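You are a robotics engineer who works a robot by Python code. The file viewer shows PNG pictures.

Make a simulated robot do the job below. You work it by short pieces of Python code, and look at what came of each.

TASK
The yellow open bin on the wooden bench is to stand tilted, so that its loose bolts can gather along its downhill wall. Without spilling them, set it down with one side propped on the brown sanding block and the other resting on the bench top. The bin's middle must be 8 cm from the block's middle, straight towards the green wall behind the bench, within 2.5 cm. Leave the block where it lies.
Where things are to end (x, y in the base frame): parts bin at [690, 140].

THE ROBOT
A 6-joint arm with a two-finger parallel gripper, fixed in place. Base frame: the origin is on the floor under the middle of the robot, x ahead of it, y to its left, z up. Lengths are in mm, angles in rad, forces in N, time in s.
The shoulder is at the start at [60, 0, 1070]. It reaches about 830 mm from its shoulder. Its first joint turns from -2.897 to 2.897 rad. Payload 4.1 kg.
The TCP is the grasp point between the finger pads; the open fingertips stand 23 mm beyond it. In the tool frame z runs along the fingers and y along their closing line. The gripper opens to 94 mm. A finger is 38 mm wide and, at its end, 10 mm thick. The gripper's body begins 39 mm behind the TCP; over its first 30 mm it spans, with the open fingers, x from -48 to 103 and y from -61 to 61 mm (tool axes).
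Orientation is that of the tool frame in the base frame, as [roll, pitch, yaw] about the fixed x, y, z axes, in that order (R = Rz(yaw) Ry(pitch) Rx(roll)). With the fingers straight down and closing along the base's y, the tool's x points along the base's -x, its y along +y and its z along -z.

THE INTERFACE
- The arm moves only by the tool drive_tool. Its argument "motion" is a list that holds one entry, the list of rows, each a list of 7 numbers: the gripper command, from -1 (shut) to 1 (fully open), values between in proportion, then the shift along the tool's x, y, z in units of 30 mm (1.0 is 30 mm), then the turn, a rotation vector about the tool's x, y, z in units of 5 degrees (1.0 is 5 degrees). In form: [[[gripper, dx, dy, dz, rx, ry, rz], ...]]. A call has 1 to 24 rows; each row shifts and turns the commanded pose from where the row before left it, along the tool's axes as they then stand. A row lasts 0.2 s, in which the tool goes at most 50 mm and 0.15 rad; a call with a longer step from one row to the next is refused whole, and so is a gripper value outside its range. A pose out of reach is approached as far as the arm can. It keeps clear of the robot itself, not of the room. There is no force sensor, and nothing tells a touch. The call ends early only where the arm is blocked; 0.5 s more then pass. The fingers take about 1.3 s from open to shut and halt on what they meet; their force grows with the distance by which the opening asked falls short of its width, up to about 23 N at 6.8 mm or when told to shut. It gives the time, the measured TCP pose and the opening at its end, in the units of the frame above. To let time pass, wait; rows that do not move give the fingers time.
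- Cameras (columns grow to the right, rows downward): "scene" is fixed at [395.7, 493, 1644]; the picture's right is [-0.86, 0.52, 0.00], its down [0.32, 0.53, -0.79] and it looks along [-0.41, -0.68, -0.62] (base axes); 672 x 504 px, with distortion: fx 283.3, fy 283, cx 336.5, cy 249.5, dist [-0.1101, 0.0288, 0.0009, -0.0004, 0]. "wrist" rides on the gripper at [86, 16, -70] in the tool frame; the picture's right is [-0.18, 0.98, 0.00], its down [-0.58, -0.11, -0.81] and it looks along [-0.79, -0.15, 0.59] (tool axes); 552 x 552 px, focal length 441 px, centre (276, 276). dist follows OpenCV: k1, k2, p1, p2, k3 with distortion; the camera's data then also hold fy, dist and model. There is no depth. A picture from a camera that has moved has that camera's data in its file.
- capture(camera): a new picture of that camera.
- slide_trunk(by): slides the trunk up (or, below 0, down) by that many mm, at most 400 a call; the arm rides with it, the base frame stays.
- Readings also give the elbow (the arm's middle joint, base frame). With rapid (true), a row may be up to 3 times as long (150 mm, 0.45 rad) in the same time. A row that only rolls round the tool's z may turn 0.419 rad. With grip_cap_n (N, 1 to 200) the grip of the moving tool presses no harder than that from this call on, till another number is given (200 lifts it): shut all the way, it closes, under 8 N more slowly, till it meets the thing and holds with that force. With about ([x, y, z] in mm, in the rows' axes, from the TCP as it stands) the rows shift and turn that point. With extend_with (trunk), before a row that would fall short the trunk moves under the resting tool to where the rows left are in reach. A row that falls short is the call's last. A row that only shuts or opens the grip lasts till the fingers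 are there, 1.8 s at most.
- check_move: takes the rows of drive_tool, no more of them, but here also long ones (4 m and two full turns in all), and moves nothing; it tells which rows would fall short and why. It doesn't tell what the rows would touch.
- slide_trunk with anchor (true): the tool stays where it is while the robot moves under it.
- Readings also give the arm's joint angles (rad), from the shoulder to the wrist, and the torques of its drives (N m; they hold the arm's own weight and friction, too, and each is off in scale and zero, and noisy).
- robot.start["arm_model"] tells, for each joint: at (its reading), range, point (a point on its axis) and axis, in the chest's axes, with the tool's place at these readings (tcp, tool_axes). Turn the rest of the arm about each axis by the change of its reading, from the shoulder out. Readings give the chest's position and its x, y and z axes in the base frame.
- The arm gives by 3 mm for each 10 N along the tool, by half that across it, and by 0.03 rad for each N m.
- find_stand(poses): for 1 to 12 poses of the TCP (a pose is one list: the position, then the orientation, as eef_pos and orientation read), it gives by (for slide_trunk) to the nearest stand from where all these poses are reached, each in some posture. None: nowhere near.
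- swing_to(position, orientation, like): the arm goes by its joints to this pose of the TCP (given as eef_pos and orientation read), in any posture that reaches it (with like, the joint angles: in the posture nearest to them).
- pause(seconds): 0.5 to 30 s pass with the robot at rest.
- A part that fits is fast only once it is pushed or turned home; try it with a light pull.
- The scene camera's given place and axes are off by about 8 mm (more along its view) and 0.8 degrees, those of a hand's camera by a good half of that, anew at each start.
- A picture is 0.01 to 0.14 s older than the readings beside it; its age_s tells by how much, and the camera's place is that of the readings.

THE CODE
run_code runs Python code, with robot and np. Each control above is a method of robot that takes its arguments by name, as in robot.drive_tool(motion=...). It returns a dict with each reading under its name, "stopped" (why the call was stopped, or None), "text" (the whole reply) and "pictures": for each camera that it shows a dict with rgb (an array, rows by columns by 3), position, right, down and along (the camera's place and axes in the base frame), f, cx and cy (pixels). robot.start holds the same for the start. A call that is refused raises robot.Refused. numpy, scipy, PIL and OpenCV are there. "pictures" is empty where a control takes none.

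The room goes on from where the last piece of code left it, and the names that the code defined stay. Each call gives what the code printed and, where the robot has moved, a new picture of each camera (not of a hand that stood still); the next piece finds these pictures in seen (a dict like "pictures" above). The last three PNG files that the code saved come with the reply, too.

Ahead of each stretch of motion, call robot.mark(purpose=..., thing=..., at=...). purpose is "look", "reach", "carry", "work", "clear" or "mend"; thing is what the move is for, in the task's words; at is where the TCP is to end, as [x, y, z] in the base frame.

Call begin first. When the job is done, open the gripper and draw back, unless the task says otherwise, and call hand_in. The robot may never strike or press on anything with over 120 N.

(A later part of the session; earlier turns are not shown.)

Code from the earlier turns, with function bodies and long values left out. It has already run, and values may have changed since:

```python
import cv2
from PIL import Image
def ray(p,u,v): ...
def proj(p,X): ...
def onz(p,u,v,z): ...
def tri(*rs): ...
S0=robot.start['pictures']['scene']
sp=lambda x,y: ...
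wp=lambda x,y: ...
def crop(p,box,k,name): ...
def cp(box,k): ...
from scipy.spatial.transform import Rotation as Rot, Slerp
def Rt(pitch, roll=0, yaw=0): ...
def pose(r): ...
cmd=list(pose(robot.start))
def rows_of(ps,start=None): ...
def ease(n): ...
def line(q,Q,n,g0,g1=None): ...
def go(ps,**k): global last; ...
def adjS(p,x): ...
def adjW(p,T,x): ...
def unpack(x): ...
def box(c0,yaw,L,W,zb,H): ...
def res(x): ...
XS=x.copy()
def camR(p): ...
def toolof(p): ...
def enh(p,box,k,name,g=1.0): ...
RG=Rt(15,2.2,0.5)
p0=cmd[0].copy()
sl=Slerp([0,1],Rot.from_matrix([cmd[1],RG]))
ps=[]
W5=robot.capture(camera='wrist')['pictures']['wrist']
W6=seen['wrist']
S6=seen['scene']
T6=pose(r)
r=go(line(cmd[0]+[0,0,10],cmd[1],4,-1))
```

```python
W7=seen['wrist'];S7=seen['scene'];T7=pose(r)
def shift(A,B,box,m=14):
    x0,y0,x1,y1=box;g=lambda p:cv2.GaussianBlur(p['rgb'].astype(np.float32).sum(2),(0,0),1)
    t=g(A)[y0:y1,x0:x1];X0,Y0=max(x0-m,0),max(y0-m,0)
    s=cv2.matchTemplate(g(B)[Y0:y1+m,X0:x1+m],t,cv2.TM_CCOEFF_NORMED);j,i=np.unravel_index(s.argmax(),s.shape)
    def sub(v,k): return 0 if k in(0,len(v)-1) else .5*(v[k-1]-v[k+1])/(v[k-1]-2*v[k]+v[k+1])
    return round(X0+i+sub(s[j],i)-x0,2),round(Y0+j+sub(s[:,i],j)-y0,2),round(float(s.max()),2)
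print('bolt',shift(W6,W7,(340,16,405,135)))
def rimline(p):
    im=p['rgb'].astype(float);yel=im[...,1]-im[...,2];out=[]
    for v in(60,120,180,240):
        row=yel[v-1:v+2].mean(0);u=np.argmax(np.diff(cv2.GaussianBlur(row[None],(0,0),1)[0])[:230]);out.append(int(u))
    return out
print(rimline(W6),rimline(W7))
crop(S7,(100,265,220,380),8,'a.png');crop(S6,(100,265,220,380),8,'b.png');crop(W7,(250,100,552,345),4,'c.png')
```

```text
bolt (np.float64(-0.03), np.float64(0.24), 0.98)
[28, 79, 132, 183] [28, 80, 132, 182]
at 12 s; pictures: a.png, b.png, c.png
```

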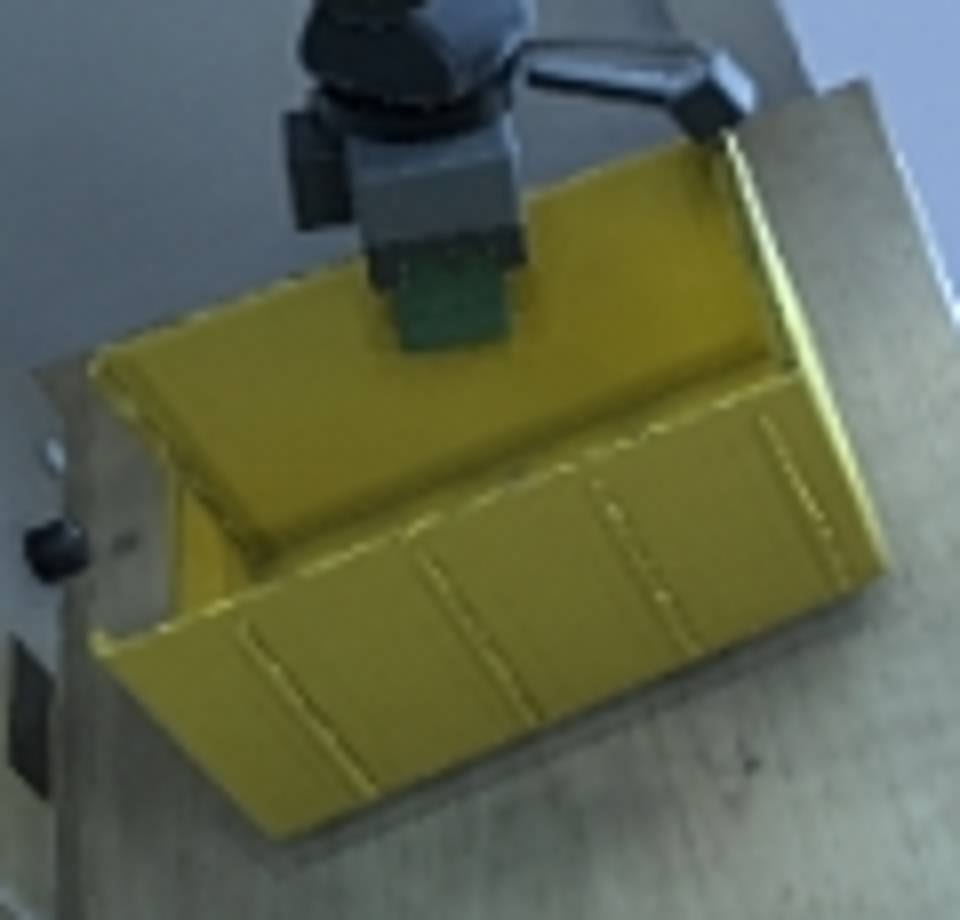

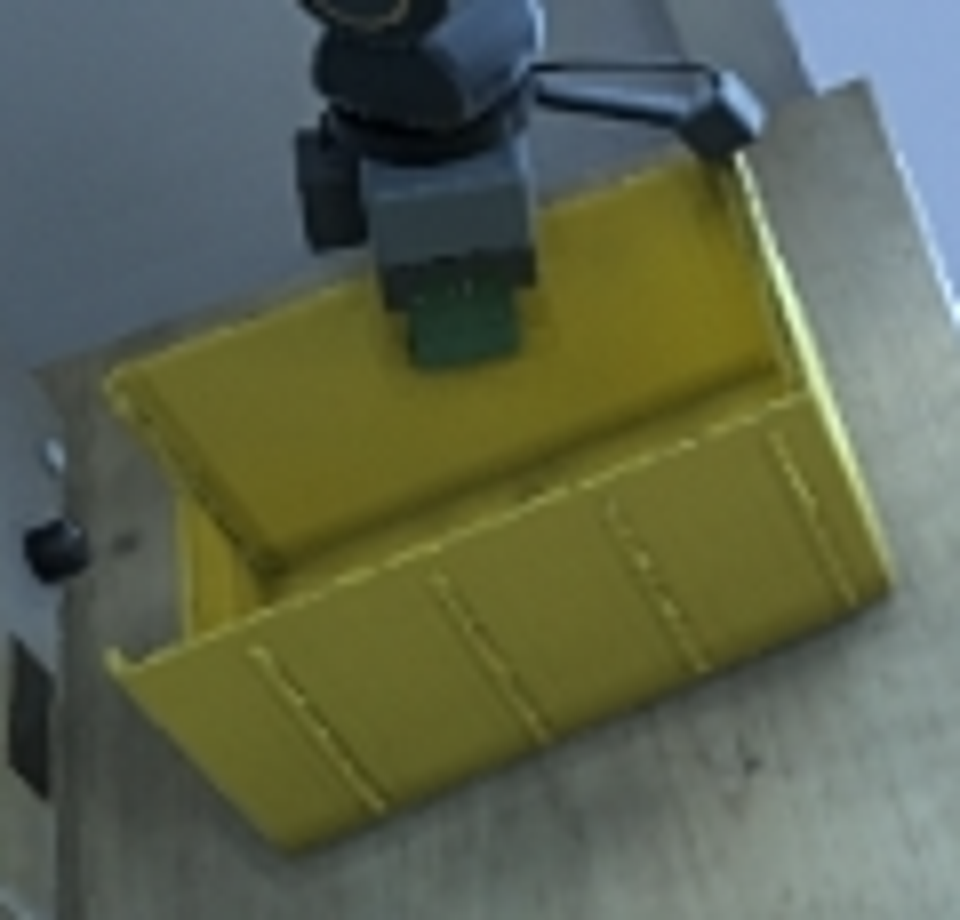

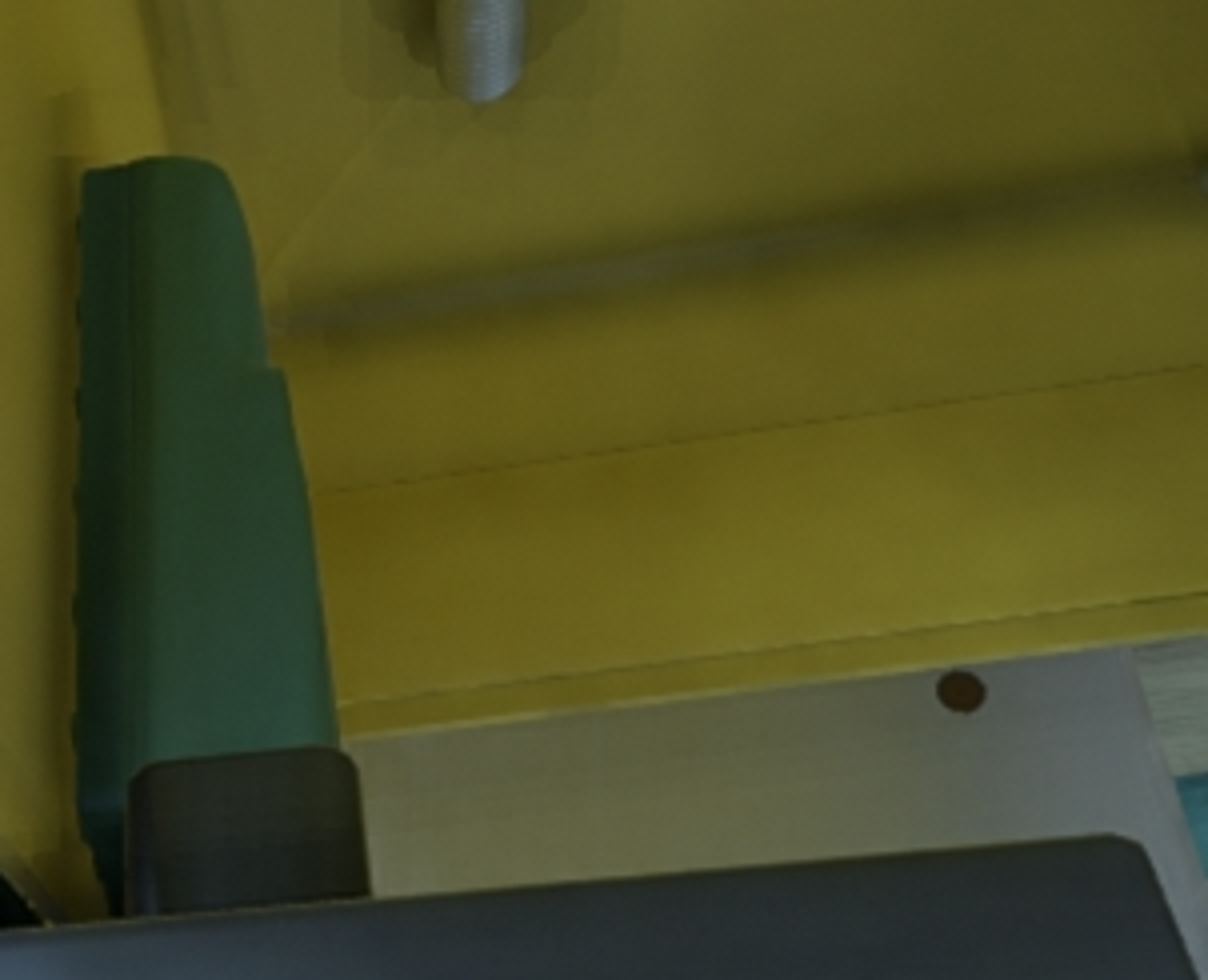

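```python
ZB=898.
Rb6=Rot.from_euler('z',0.6,degrees=True).as_matrix();pb6=np.array([574,-208,ZB])
Rtb=T6[1].T@Rb6;ptb=T6[1].T@(pb6-T6[0])      # bin (bottom centre) in the tool frame
def binpose(p,R): return p+R@ptb,R@Rtb
def toolfor(pb,Rb): R=Rb@Rtb.T;return pb-R@ptb,R
def corners(pb,Rb):
    return np.array([pb+Rb@np.array([i*(113+3*k),j*(69.5+3*k),121*k]) for k in(0,1) for i,j in((-1,-1),(1,-1),(1,1),(-1,1))])
def final(th,x=684,y=137,up=0):
    Rb=Rot.from_euler('y',th,degrees=True).as_matrix()
    return toolfor(np.array([x,y,ZB+113*np.sin(np.radians(th))+up]),Rb)
pH,RH=final(8.3,up=15);print(pH,Rot.from_matrix(RH).as_euler('xyz'))
P=[cmd[0].copy(),np.array([571,-230,1062.]),np.array([590,40,1050.]),pH]
sl=Slerp([0,1],Rot.from_matrix([cmd[1],RH]));ps=[]
for s in ease(19):
    q=(1-s)**3*P[0]+3*s*(1-s)**2*P[1]+3*s*s*(1-s)*P[2]+s**3*P[3]
    u=np.clip((s-.35)/.65,0,1);ps.append((-1,q,sl(u).as_matrix()))
    pb,Rb=binpose(q,ps[-1][2]);cs=corners(pb,Rb);n=Rb[:,2]
    zblk=pb[2]-(n[0]*(640-pb[0]))/n[2]
    print(q.round(),'xmax',cs[:,0].max().round(),'y',cs[:,1].min().round(),cs[:,1].max().round(),'low',(cs[:,2].min()-ZB).round(),'over block edge',(zblk-ZB).round())
print(robot.check_move(motion=[rows_of(ps+[(-1,*final(8.3,up=-3))])])['text'])
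```

```text
[ 694.038   69.943 1029.311] [ 3.115  0.12  -3.141]
[ 571. -275. 1008.] xmax 692.0 y -282.0 -134.0 low 10.0 over block edge 10.0
[ 571. -271. 1012.] xmax 692.0 y -278.0 -131.0 low 13.0 over block edge 14.0
[ 571. -264. 1017.] xmax 692.0 y -271.0 -123.0 low 18.0 over block edge 19.0
[ 572. -252. 1023.] xmax 692.0 y -259.0 -112.0 low 25.0 over block edge 25.0
[ 573. -235. 1030.] xmax 694.0 y -242.0 -94.0 low 31.0 over block edge 32.0
[ 575. -212. 1036.] xmax 696.0 y -219.0 -71.0 low 37.0 over block edge 38.0
[ 578. -184. 1040.] xmax 699.0 y -191.0 -43.0 low 42.0 over block edge 43.0
[ 583. -151. 1044.] xmax 704.0 y -158.0 -10.0 low 44.0 over block edge 46.0
[ 590. -115. 1046.] xmax 711.0 y -122.0 25.0 low 44.0 over block edge 47.0
[ 598.  -79. 1047.] xmax 719.0 y -85.0 61.0 low 43.0 over block edge 47.0
[ 608.  -44. 1046.] xmax 730.0 y -50.0 96.0 low 41.0 over block edge 46.0
[ 620.  -12. 1044.] xmax 742.0 y -18.0 128.0 low 37.0 over block edge 44.0
[ 634.   15. 1042.] xmax 756.0 y 9.0 155.0 low 33.0 over block edge 43.0
[ 648.   36. 1039.] xmax 770.0 y 30.0 176.0 low 28.0 over block edge 41.0
[ 662.   51. 1036.] xmax 784.0 y 45.0 191.0 low 24.0 over block edge 40.0
[ 674.   61. 1033.] xmax 796.0 y 55.0 201.0 low 21.0 over block edge 39.0
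[ 685.   66. 1031.] xmax 807.0 y 61.0 206.0 low 18.0 over block edge 38.0
[ 692.   69. 1030.] xmax 814.0 y 64.0 209.0 low 16.0 over block edge 38.0
[ 694.   70. 1029.] xmax 816.0 y 65.0 210.0 low 15.0 over block edge 38.0
every row is in reach
at 12 s; pictures: scene, wrist
```

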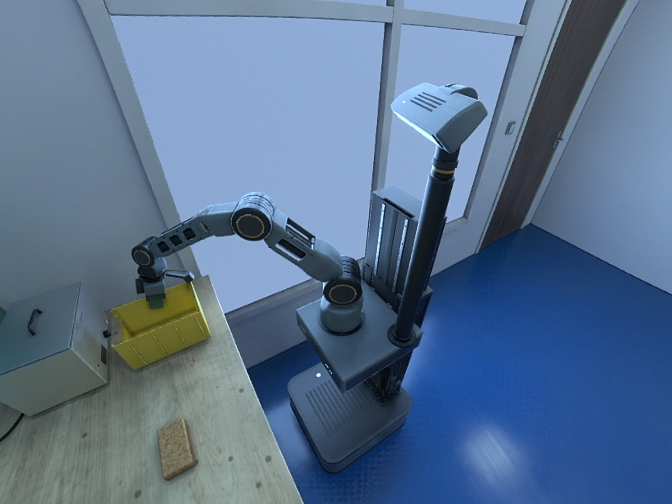

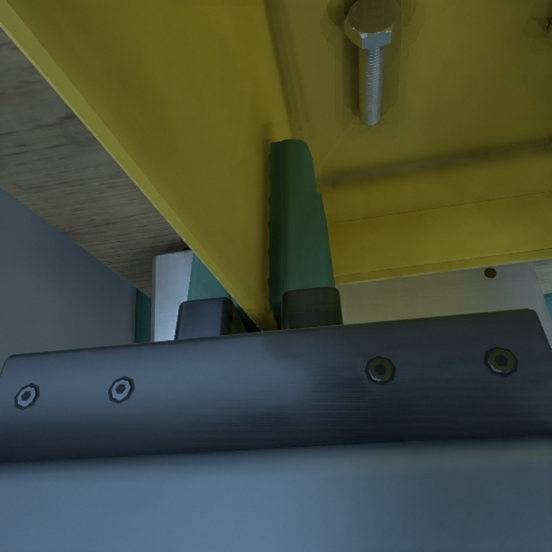

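```python
robot.mark(purpose="carry",thing="yellow bin",at=[694,70,1014])
r=go(ps)
```

```text
t: 16.3
eef_pos: [692.5, 69.8, 1029.8]
orientation: [3.113, 0.125, -3.135]
opening: 3.1
joint angles: [-0.105, 0.951, 0.0, 0.771, 0.017, 1.292, 0.093]
joint torques: [0.13, -24.95, 0.46, -9.78, 0.45, -0.15, 0.07]
elbow: [333.4, 27.2, 1219.6]
joints allow a turn about the tool's z of: [2.793, -2.967]
trunk travel left (down, up): [-500.0, 90.0]
chest position: [-0.3, 0.5, 1070.1]
chest axes: [[1.0, 0.0, -0.0003], [0.0, 1.0, -0.0002], [0.0003, 0.0002, 1.0]]
stopped None err [-1.5 -0.1  0.5] [ 0.11 -0.28  0.33]
at 16 s; pictures: scene, wrist
```

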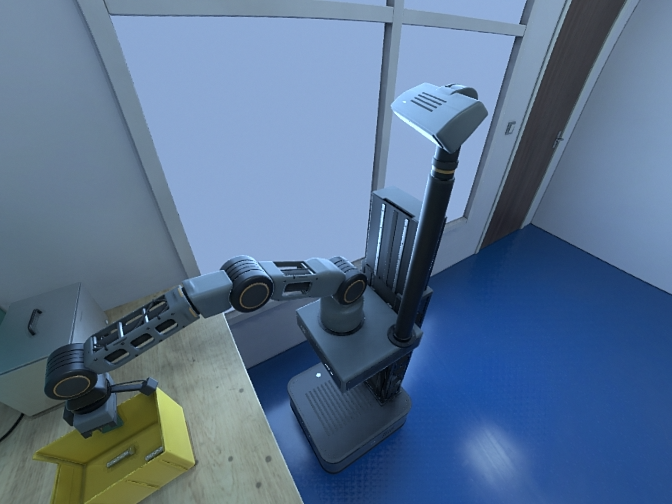

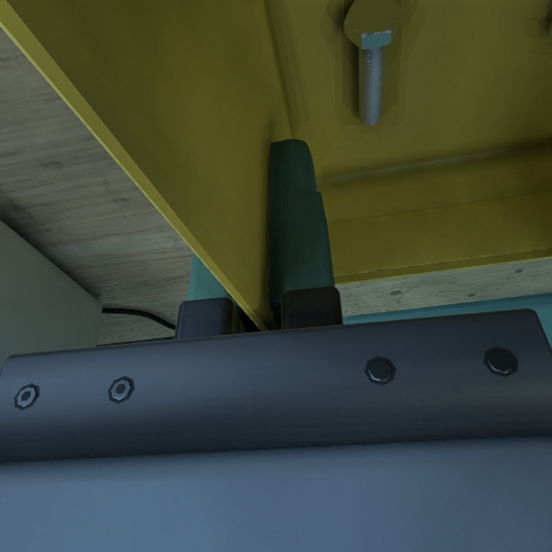

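```python
W8=seen['wrist'];S8=seen['scene'];T8=pose(r)
print('bolt',shift(W6,W8,(340,16,405,135)),rimline(W8))
K=box(XS[19:21],XS[21],XS[22],XS[23],XS[12],XS[24])
def overlay(p,T,bx,k,name,xs=None):
    cs=adjS(p,(XS if xs is None else xs)[:6]);x0,y0,x1,y1=bx
    im=cv2.resize(p['rgb'][y0:y1,x0:x1],None,fx=k,fy=k,interpolation=cv2.INTER_CUBIC)
    f=lambda X:(((proj(cs,X)-[x0,y0])+.5)*k-.5).round().astype(np.int32)
    for q in f(corners(*T)): cv2.circle(im,tuple(map(int,q)),4,(255,0,0),1)
    cv2.polylines(im,[f(np.array([K(i,j,1) for i,j in((-1,-1),(1,-1),(1,1),(-1,1))]))],True,(0,255,255),1)
    Image.fromarray(im).save(name)
overlay(S8,binpose(*T8),(20,370,220,504),6,'a.png');overlay(S6,binpose(*T6),(100,265,220,380),8,'b.png')
print(binpose(*T8)[0],Rot.from_matrix(binpose(*T8)[1]).as_euler('xyz',degrees=True))
```

```text
bolt (np.float64(0.07), np.float64(0.23), 0.98) [28, 80, 131, 183]
[682.563 136.983 929.877] [0.106 8.022 0.343]
at 16 s; pictures: a.png, b.png
```

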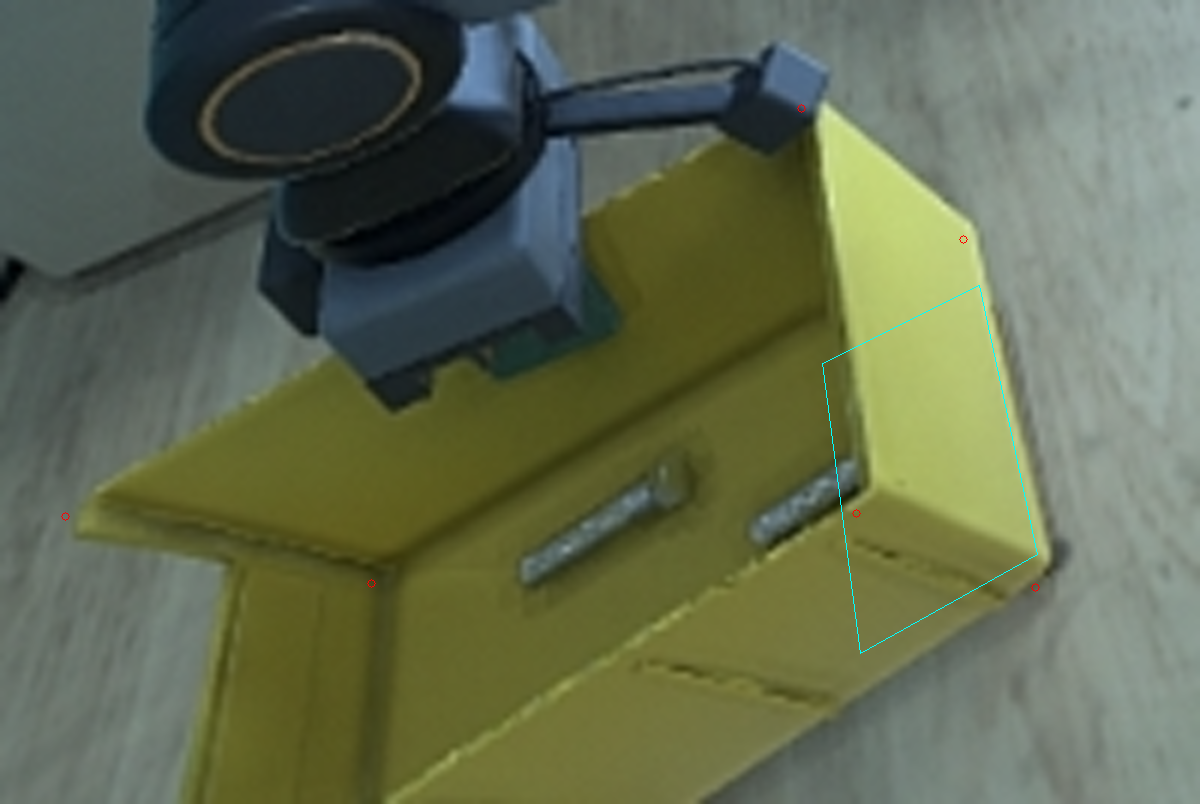

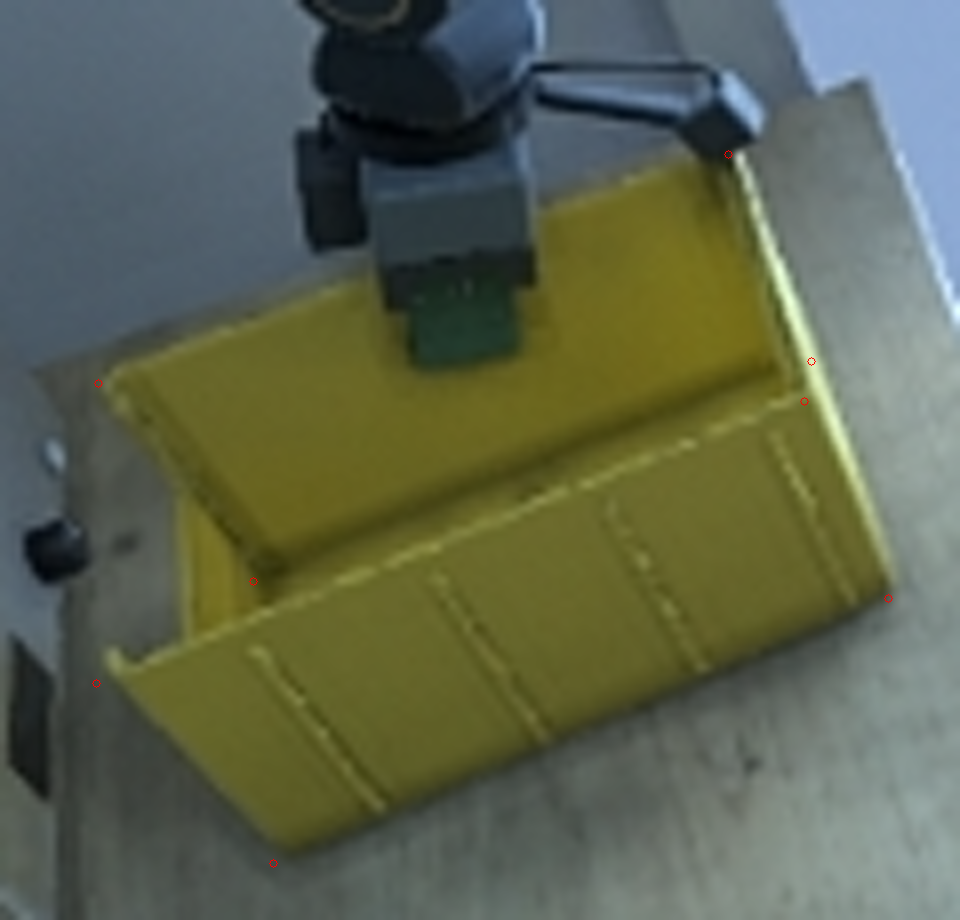

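```python
pF,RF=final(8.8,x=686.5,y=138,up=-2);print(pF)
r=go(line(pF,RF,6,-1))
print(binpose(*pose(r))[0],Rot.from_matrix(binpose(*pose(r))[1]).as_euler('xyz',degrees=True),corners(*binpose(*pose(r)))[:4].round(1))
```

```text
[ 697.41    70.943 1013.194]
t: 17.5
eef_pos: [695.4, 71.7, 1020.8]
orientation: [3.11, 0.111, -3.136]
opening: 3.1
joint angles: [-0.105, 0.988, 0.0, 0.738, 0.021, 1.3, 0.093]
joint torques: [0.46, -18.08, 0.58, -6.0, 0.45, 0.22, 0.0]
elbow: [339.3, 28.4, 1212.9]
joints allow a turn about the tool's z of: [2.793, -2.967]
trunk travel left (down, up): [-500.0, 90.0]
chest position: [-0.7, 0.3, 1070.3]
chest axes: [[1.0, -0.0001, 0.0002], [0.0001, 1.0, 0.0], [-0.0002, 0.0, 1.0]]
stopped None err [-2.   0.8  7.6] [0.27 0.02 0.29]
[684.108 139.179 921.22 ] [0.278 8.824 0.331] [[572.8  69.  938.2]
 [796.1  70.3 903.6]
 [795.4 209.3 904.2]
 [572.1 208.  938.9]]
at 18 s; pictures: scene, wrist
```

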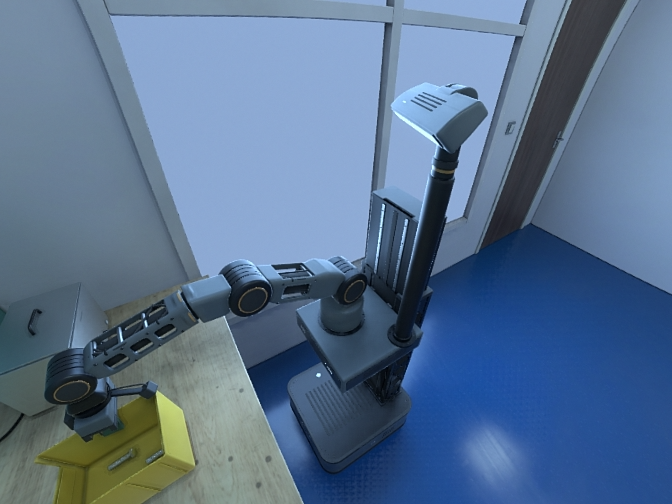

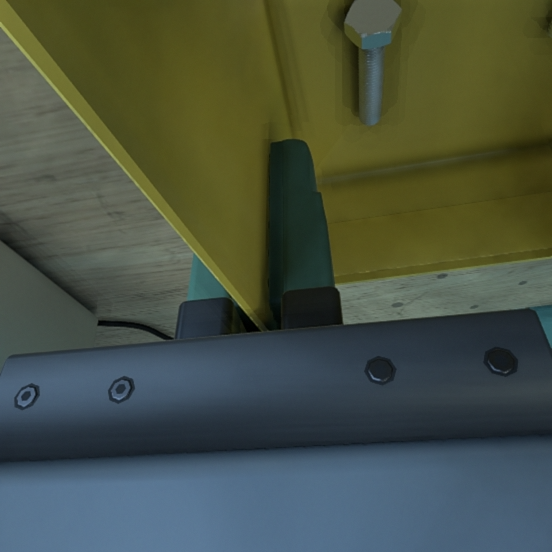

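```python
W9=seen['wrist'];S9=seen['scene'];T9=pose(r)
print('bolt',shift(W6,W9,(340,16,405,135)),rimline(W9))
piv=np.array([637,140,928.5]);dR=Rot.from_euler('y',2.1,degrees=True).as_matrix()
pG=piv+dR@(T9[0]-piv)+np.array([1.8,-0.7,-2.5]);RGo=dR@cmd[1];print(pG)
print(robot.check_move(motion=[rows_of([(-1,pG,RGo)])])['text'])
r=go(line(pG,RGo,4,-1))
print(binpose(*pose(r))[0],Rot.from_matrix(binpose(*pose(r))[1]).as_euler('xyz',degrees=True),corners(*binpose(*pose(r)))[:4].round(1))
```

```text
bolt (np.float64(0.02), np.float64(0.11), 0.84) [28, 80, 131, 183]
[ 700.543   71.    1016.098]
every row is in reach
t: 18.5
eef_pos: [698.1, 71.6, 1018.1]
orientation: [3.113, 0.076, -3.137]
opening: 3.1
joint angles: [-0.106, 1.052, 0.0, 0.62, 0.021, 1.389, 0.096]
joint torques: [-0.43, -24.27, 0.37, -8.38, 0.38, -0.05, 0.13]
elbow: [349.1, 29.7, 1194.6]
joints allow a turn about the tool's z of: [2.793, -2.967]
trunk travel left (down, up): [-500.0, 90.0]
chest position: [-0.4, 0.4, 1070.0]
chest axes: [[1.0, 0.0, -0.0002], [0.0, 1.0, -0.0001], [0.0002, 0.0001, 1.0]]
stopped None err [-2.4  0.6  2. ] [ 0.1  -0.07  0.21]
[683.414 138.781 918.762] [ 0.104 10.829  0.228] [[572.7  68.8 939.9]
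 [794.7  69.7 897.4]
 [794.1 208.7 897.7]
 [572.2 207.8 940.1]]
at 18 s; pictures: scene, wrist
```

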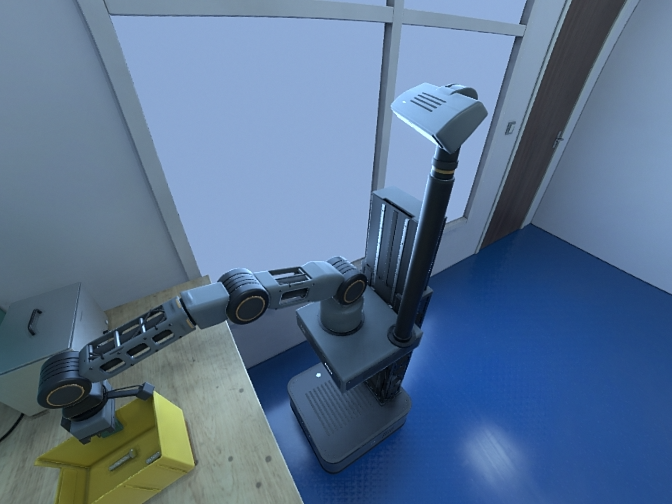

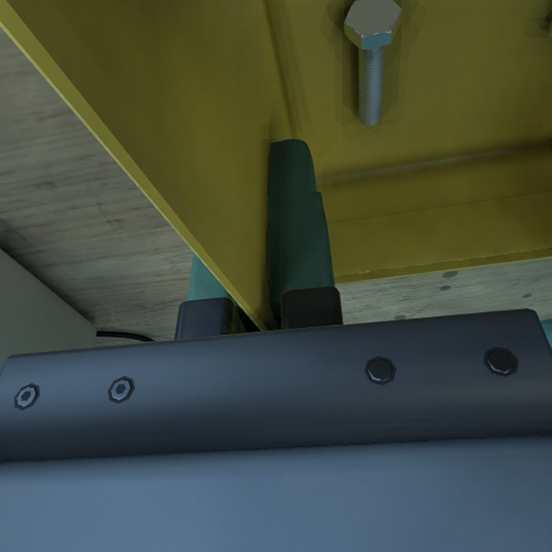

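```python
W10=seen['wrist'];S10=seen['scene'];T10=pose(r)
end=np.array([490,72,1140.]);RE=Rt(5)
P=[cmd[0].copy(),np.array([680,71,1125.]),np.array([640,72,1140.]),end]
sl=Slerp([0,1],Rot.from_matrix([cmd[1],RE]));ps=[(-0.3,cmd[0].copy(),cmd[1])]
for s in ease(13):
    q=(1-s)**3*P[0]+3*s*(1-s)**2*P[1]+3*s*s*(1-s)*P[2]+s**3*P[3]
    ps.append((-0.3 if q[2]<1095 else 1,q,sl(s).as_matrix()))
print([p[1].round().tolist() for p in ps])
ck=robot.check_move(motion=[rows_of(ps)])['text'];print(ck)
if 'every row is in reach' in ck:
    robot.mark(purpose="clear",thing="yellow bin",at=end.tolist())
    r=go(ps)
```

```text
[[701.0, 71.0, 1016.0], [699.0, 71.0, 1022.0], [696.0, 71.0, 1036.0], [691.0, 71.0, 1055.0], [683.0, 71.0, 1076.0], [671.0, 71.0, 1096.0], [654.0, 71.0, 1112.0], [632.0, 72.0, 1124.0], [606.0, 72.0, 1132.0], [576.0, 72.0, 1137.0], [545.0, 72.0, 1139.0], [517.0, 72.0, 1140.0], [497.0, 72.0, 1140.0], [490.0, 72.0, 1140.0]]
every row is in reach
t: 22.3
eef_pos: [488.2, 72.0, 1140.1]
orientation: [-3.14, 0.088, -3.139]
opening: 93.9
joint angles: [-0.173, 0.157, 0.0, 1.686, -0.017, 1.215, 0.176]
joint torques: [0.16, -11.47, 0.55, -8.39, 0.06, -0.03, 0.05]
elbow: [141.2, 13.5, 1376.7]
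joints allow a turn about the tool's z of: [2.793, -3.142]
trunk travel left (down, up): [-500.0, 90.0]
chest position: [-0.6, 0.5, 1070.1]
chest axes: [[1.0, 0.0, 0.0], [0.0, 1.0, -0.0002], [0.0, 0.0002, 1.0]]
stopped None err [-1.8  0.   0.1] [-0.09 -0.04  0.14]
at 22 s; pictures: scene, wrist
```

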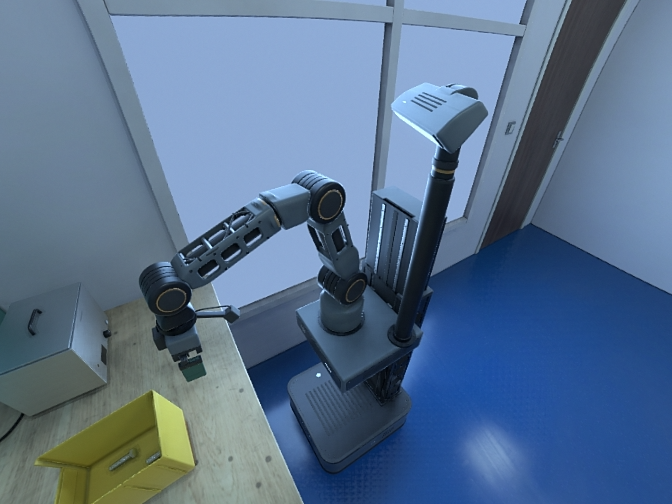

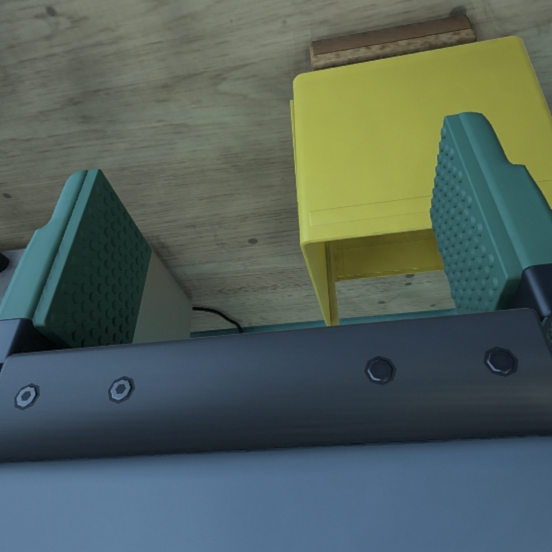

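```python
W11=seen['wrist'];S11=seen['scene'];T11=pose(r)
print('bin corner shift since release',shift(S10,S11,(165,440,200,485),6),shift(S10,S11,(28,450,70,480),6))
for xx,lab in((XS[6:12],'fit'),(np.zeros(6),'nominal')):
    cw=adjW(W11,T11,xx)
    A,B=onz(cw,311,41,ZB),onz(cw,467,14,ZB);Cc,D=onz(cw,292,75,940),onz(cw,521,35,940)
    E=onz(cw,302,244,940+121*np.cos(np.radians(10.8)))
    blk=(A+B)/2+[31,0,0];bn=(Cc+D)/2+[113*np.cos(np.radians(10.8)),0,0]
    print(lab,'block near edge',A.round(),B.round(),'bin near bottom',Cc.round(),D.round(),'top',E.round())
    print('  block mid',blk.round(),'bin floor mid',bn.round(),'offset floor',(bn-blk)[:2].round(),'offset centre',(bn-blk+[11.3,0,0])[:2].round())
overlay(S11,binpose(*T10),(20,370,220,504),6,'a.png');crop(W11,(270,0,552,130),4,'b.png')
Image.fromarray(np.clip(np.abs(S11['rgb'].astype(int)-S0['rgb'])*3,0,255).astype(np.uint8)[250:,:330]).resize((990,762)).save('c.png')
```

```text
bin corner shift since release (np.float64(0.12), np.float64(-0.16), 0.99) (np.float64(0.58), np.float64(-0.05), 0.99)
fit block near edge [578.  83. 898.] [577. 190. 898.] bin near bottom [573.  68. 940.] [571. 211. 940.] top [ 600.   67. 1059.]
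  block mid [608. 136. 898.] bin floor mid [683. 140. 940.] offset floor [75.  3.] offset centre [86.  3.]
nominal block near edge [579.  83. 898.] [580. 189. 898.] bin near bottom [574.  69. 940.] [574. 210. 940.] top [ 598.   67. 1059.]
  block mid [610. 136. 898.] bin floor mid [685. 140. 940.] offset floor [75.  3.] offset centre [86.  3.]
at 22 s; pictures: a.png, b.png, c.png
```

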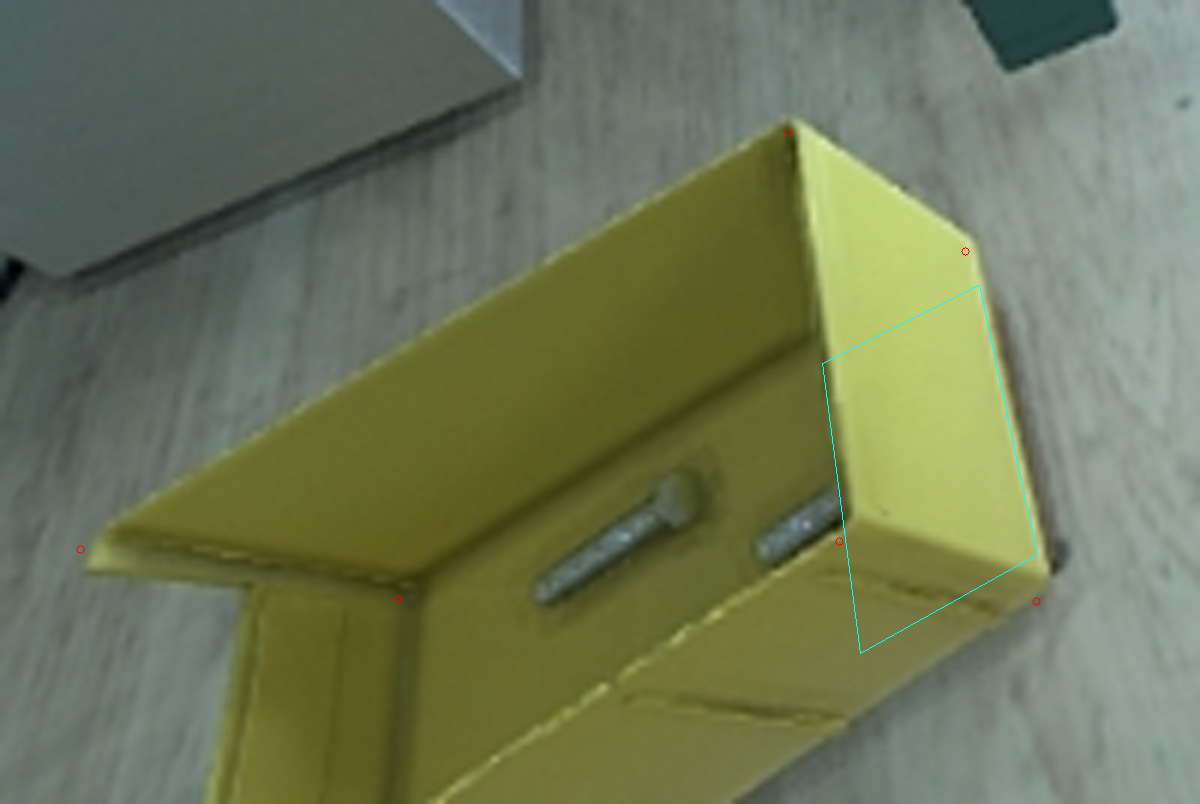

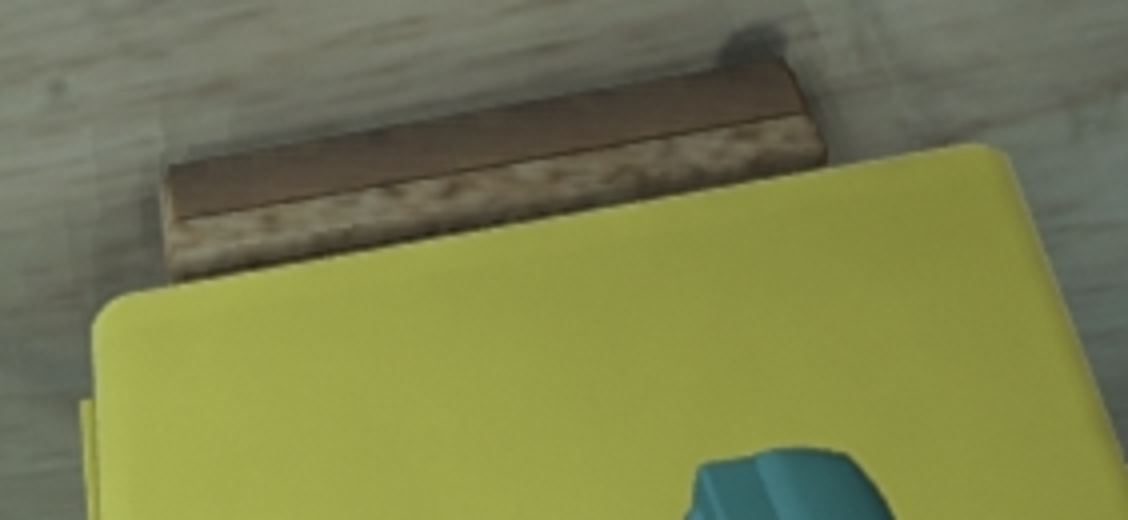

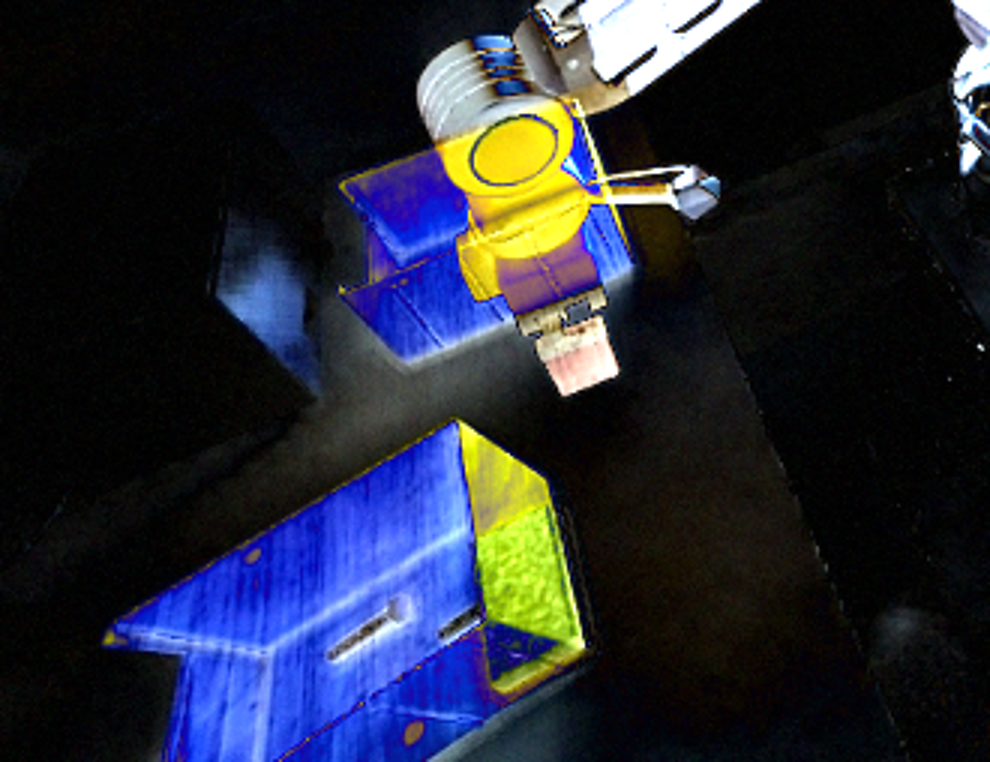

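Request:
hand_in()

```text
Handed in.
```

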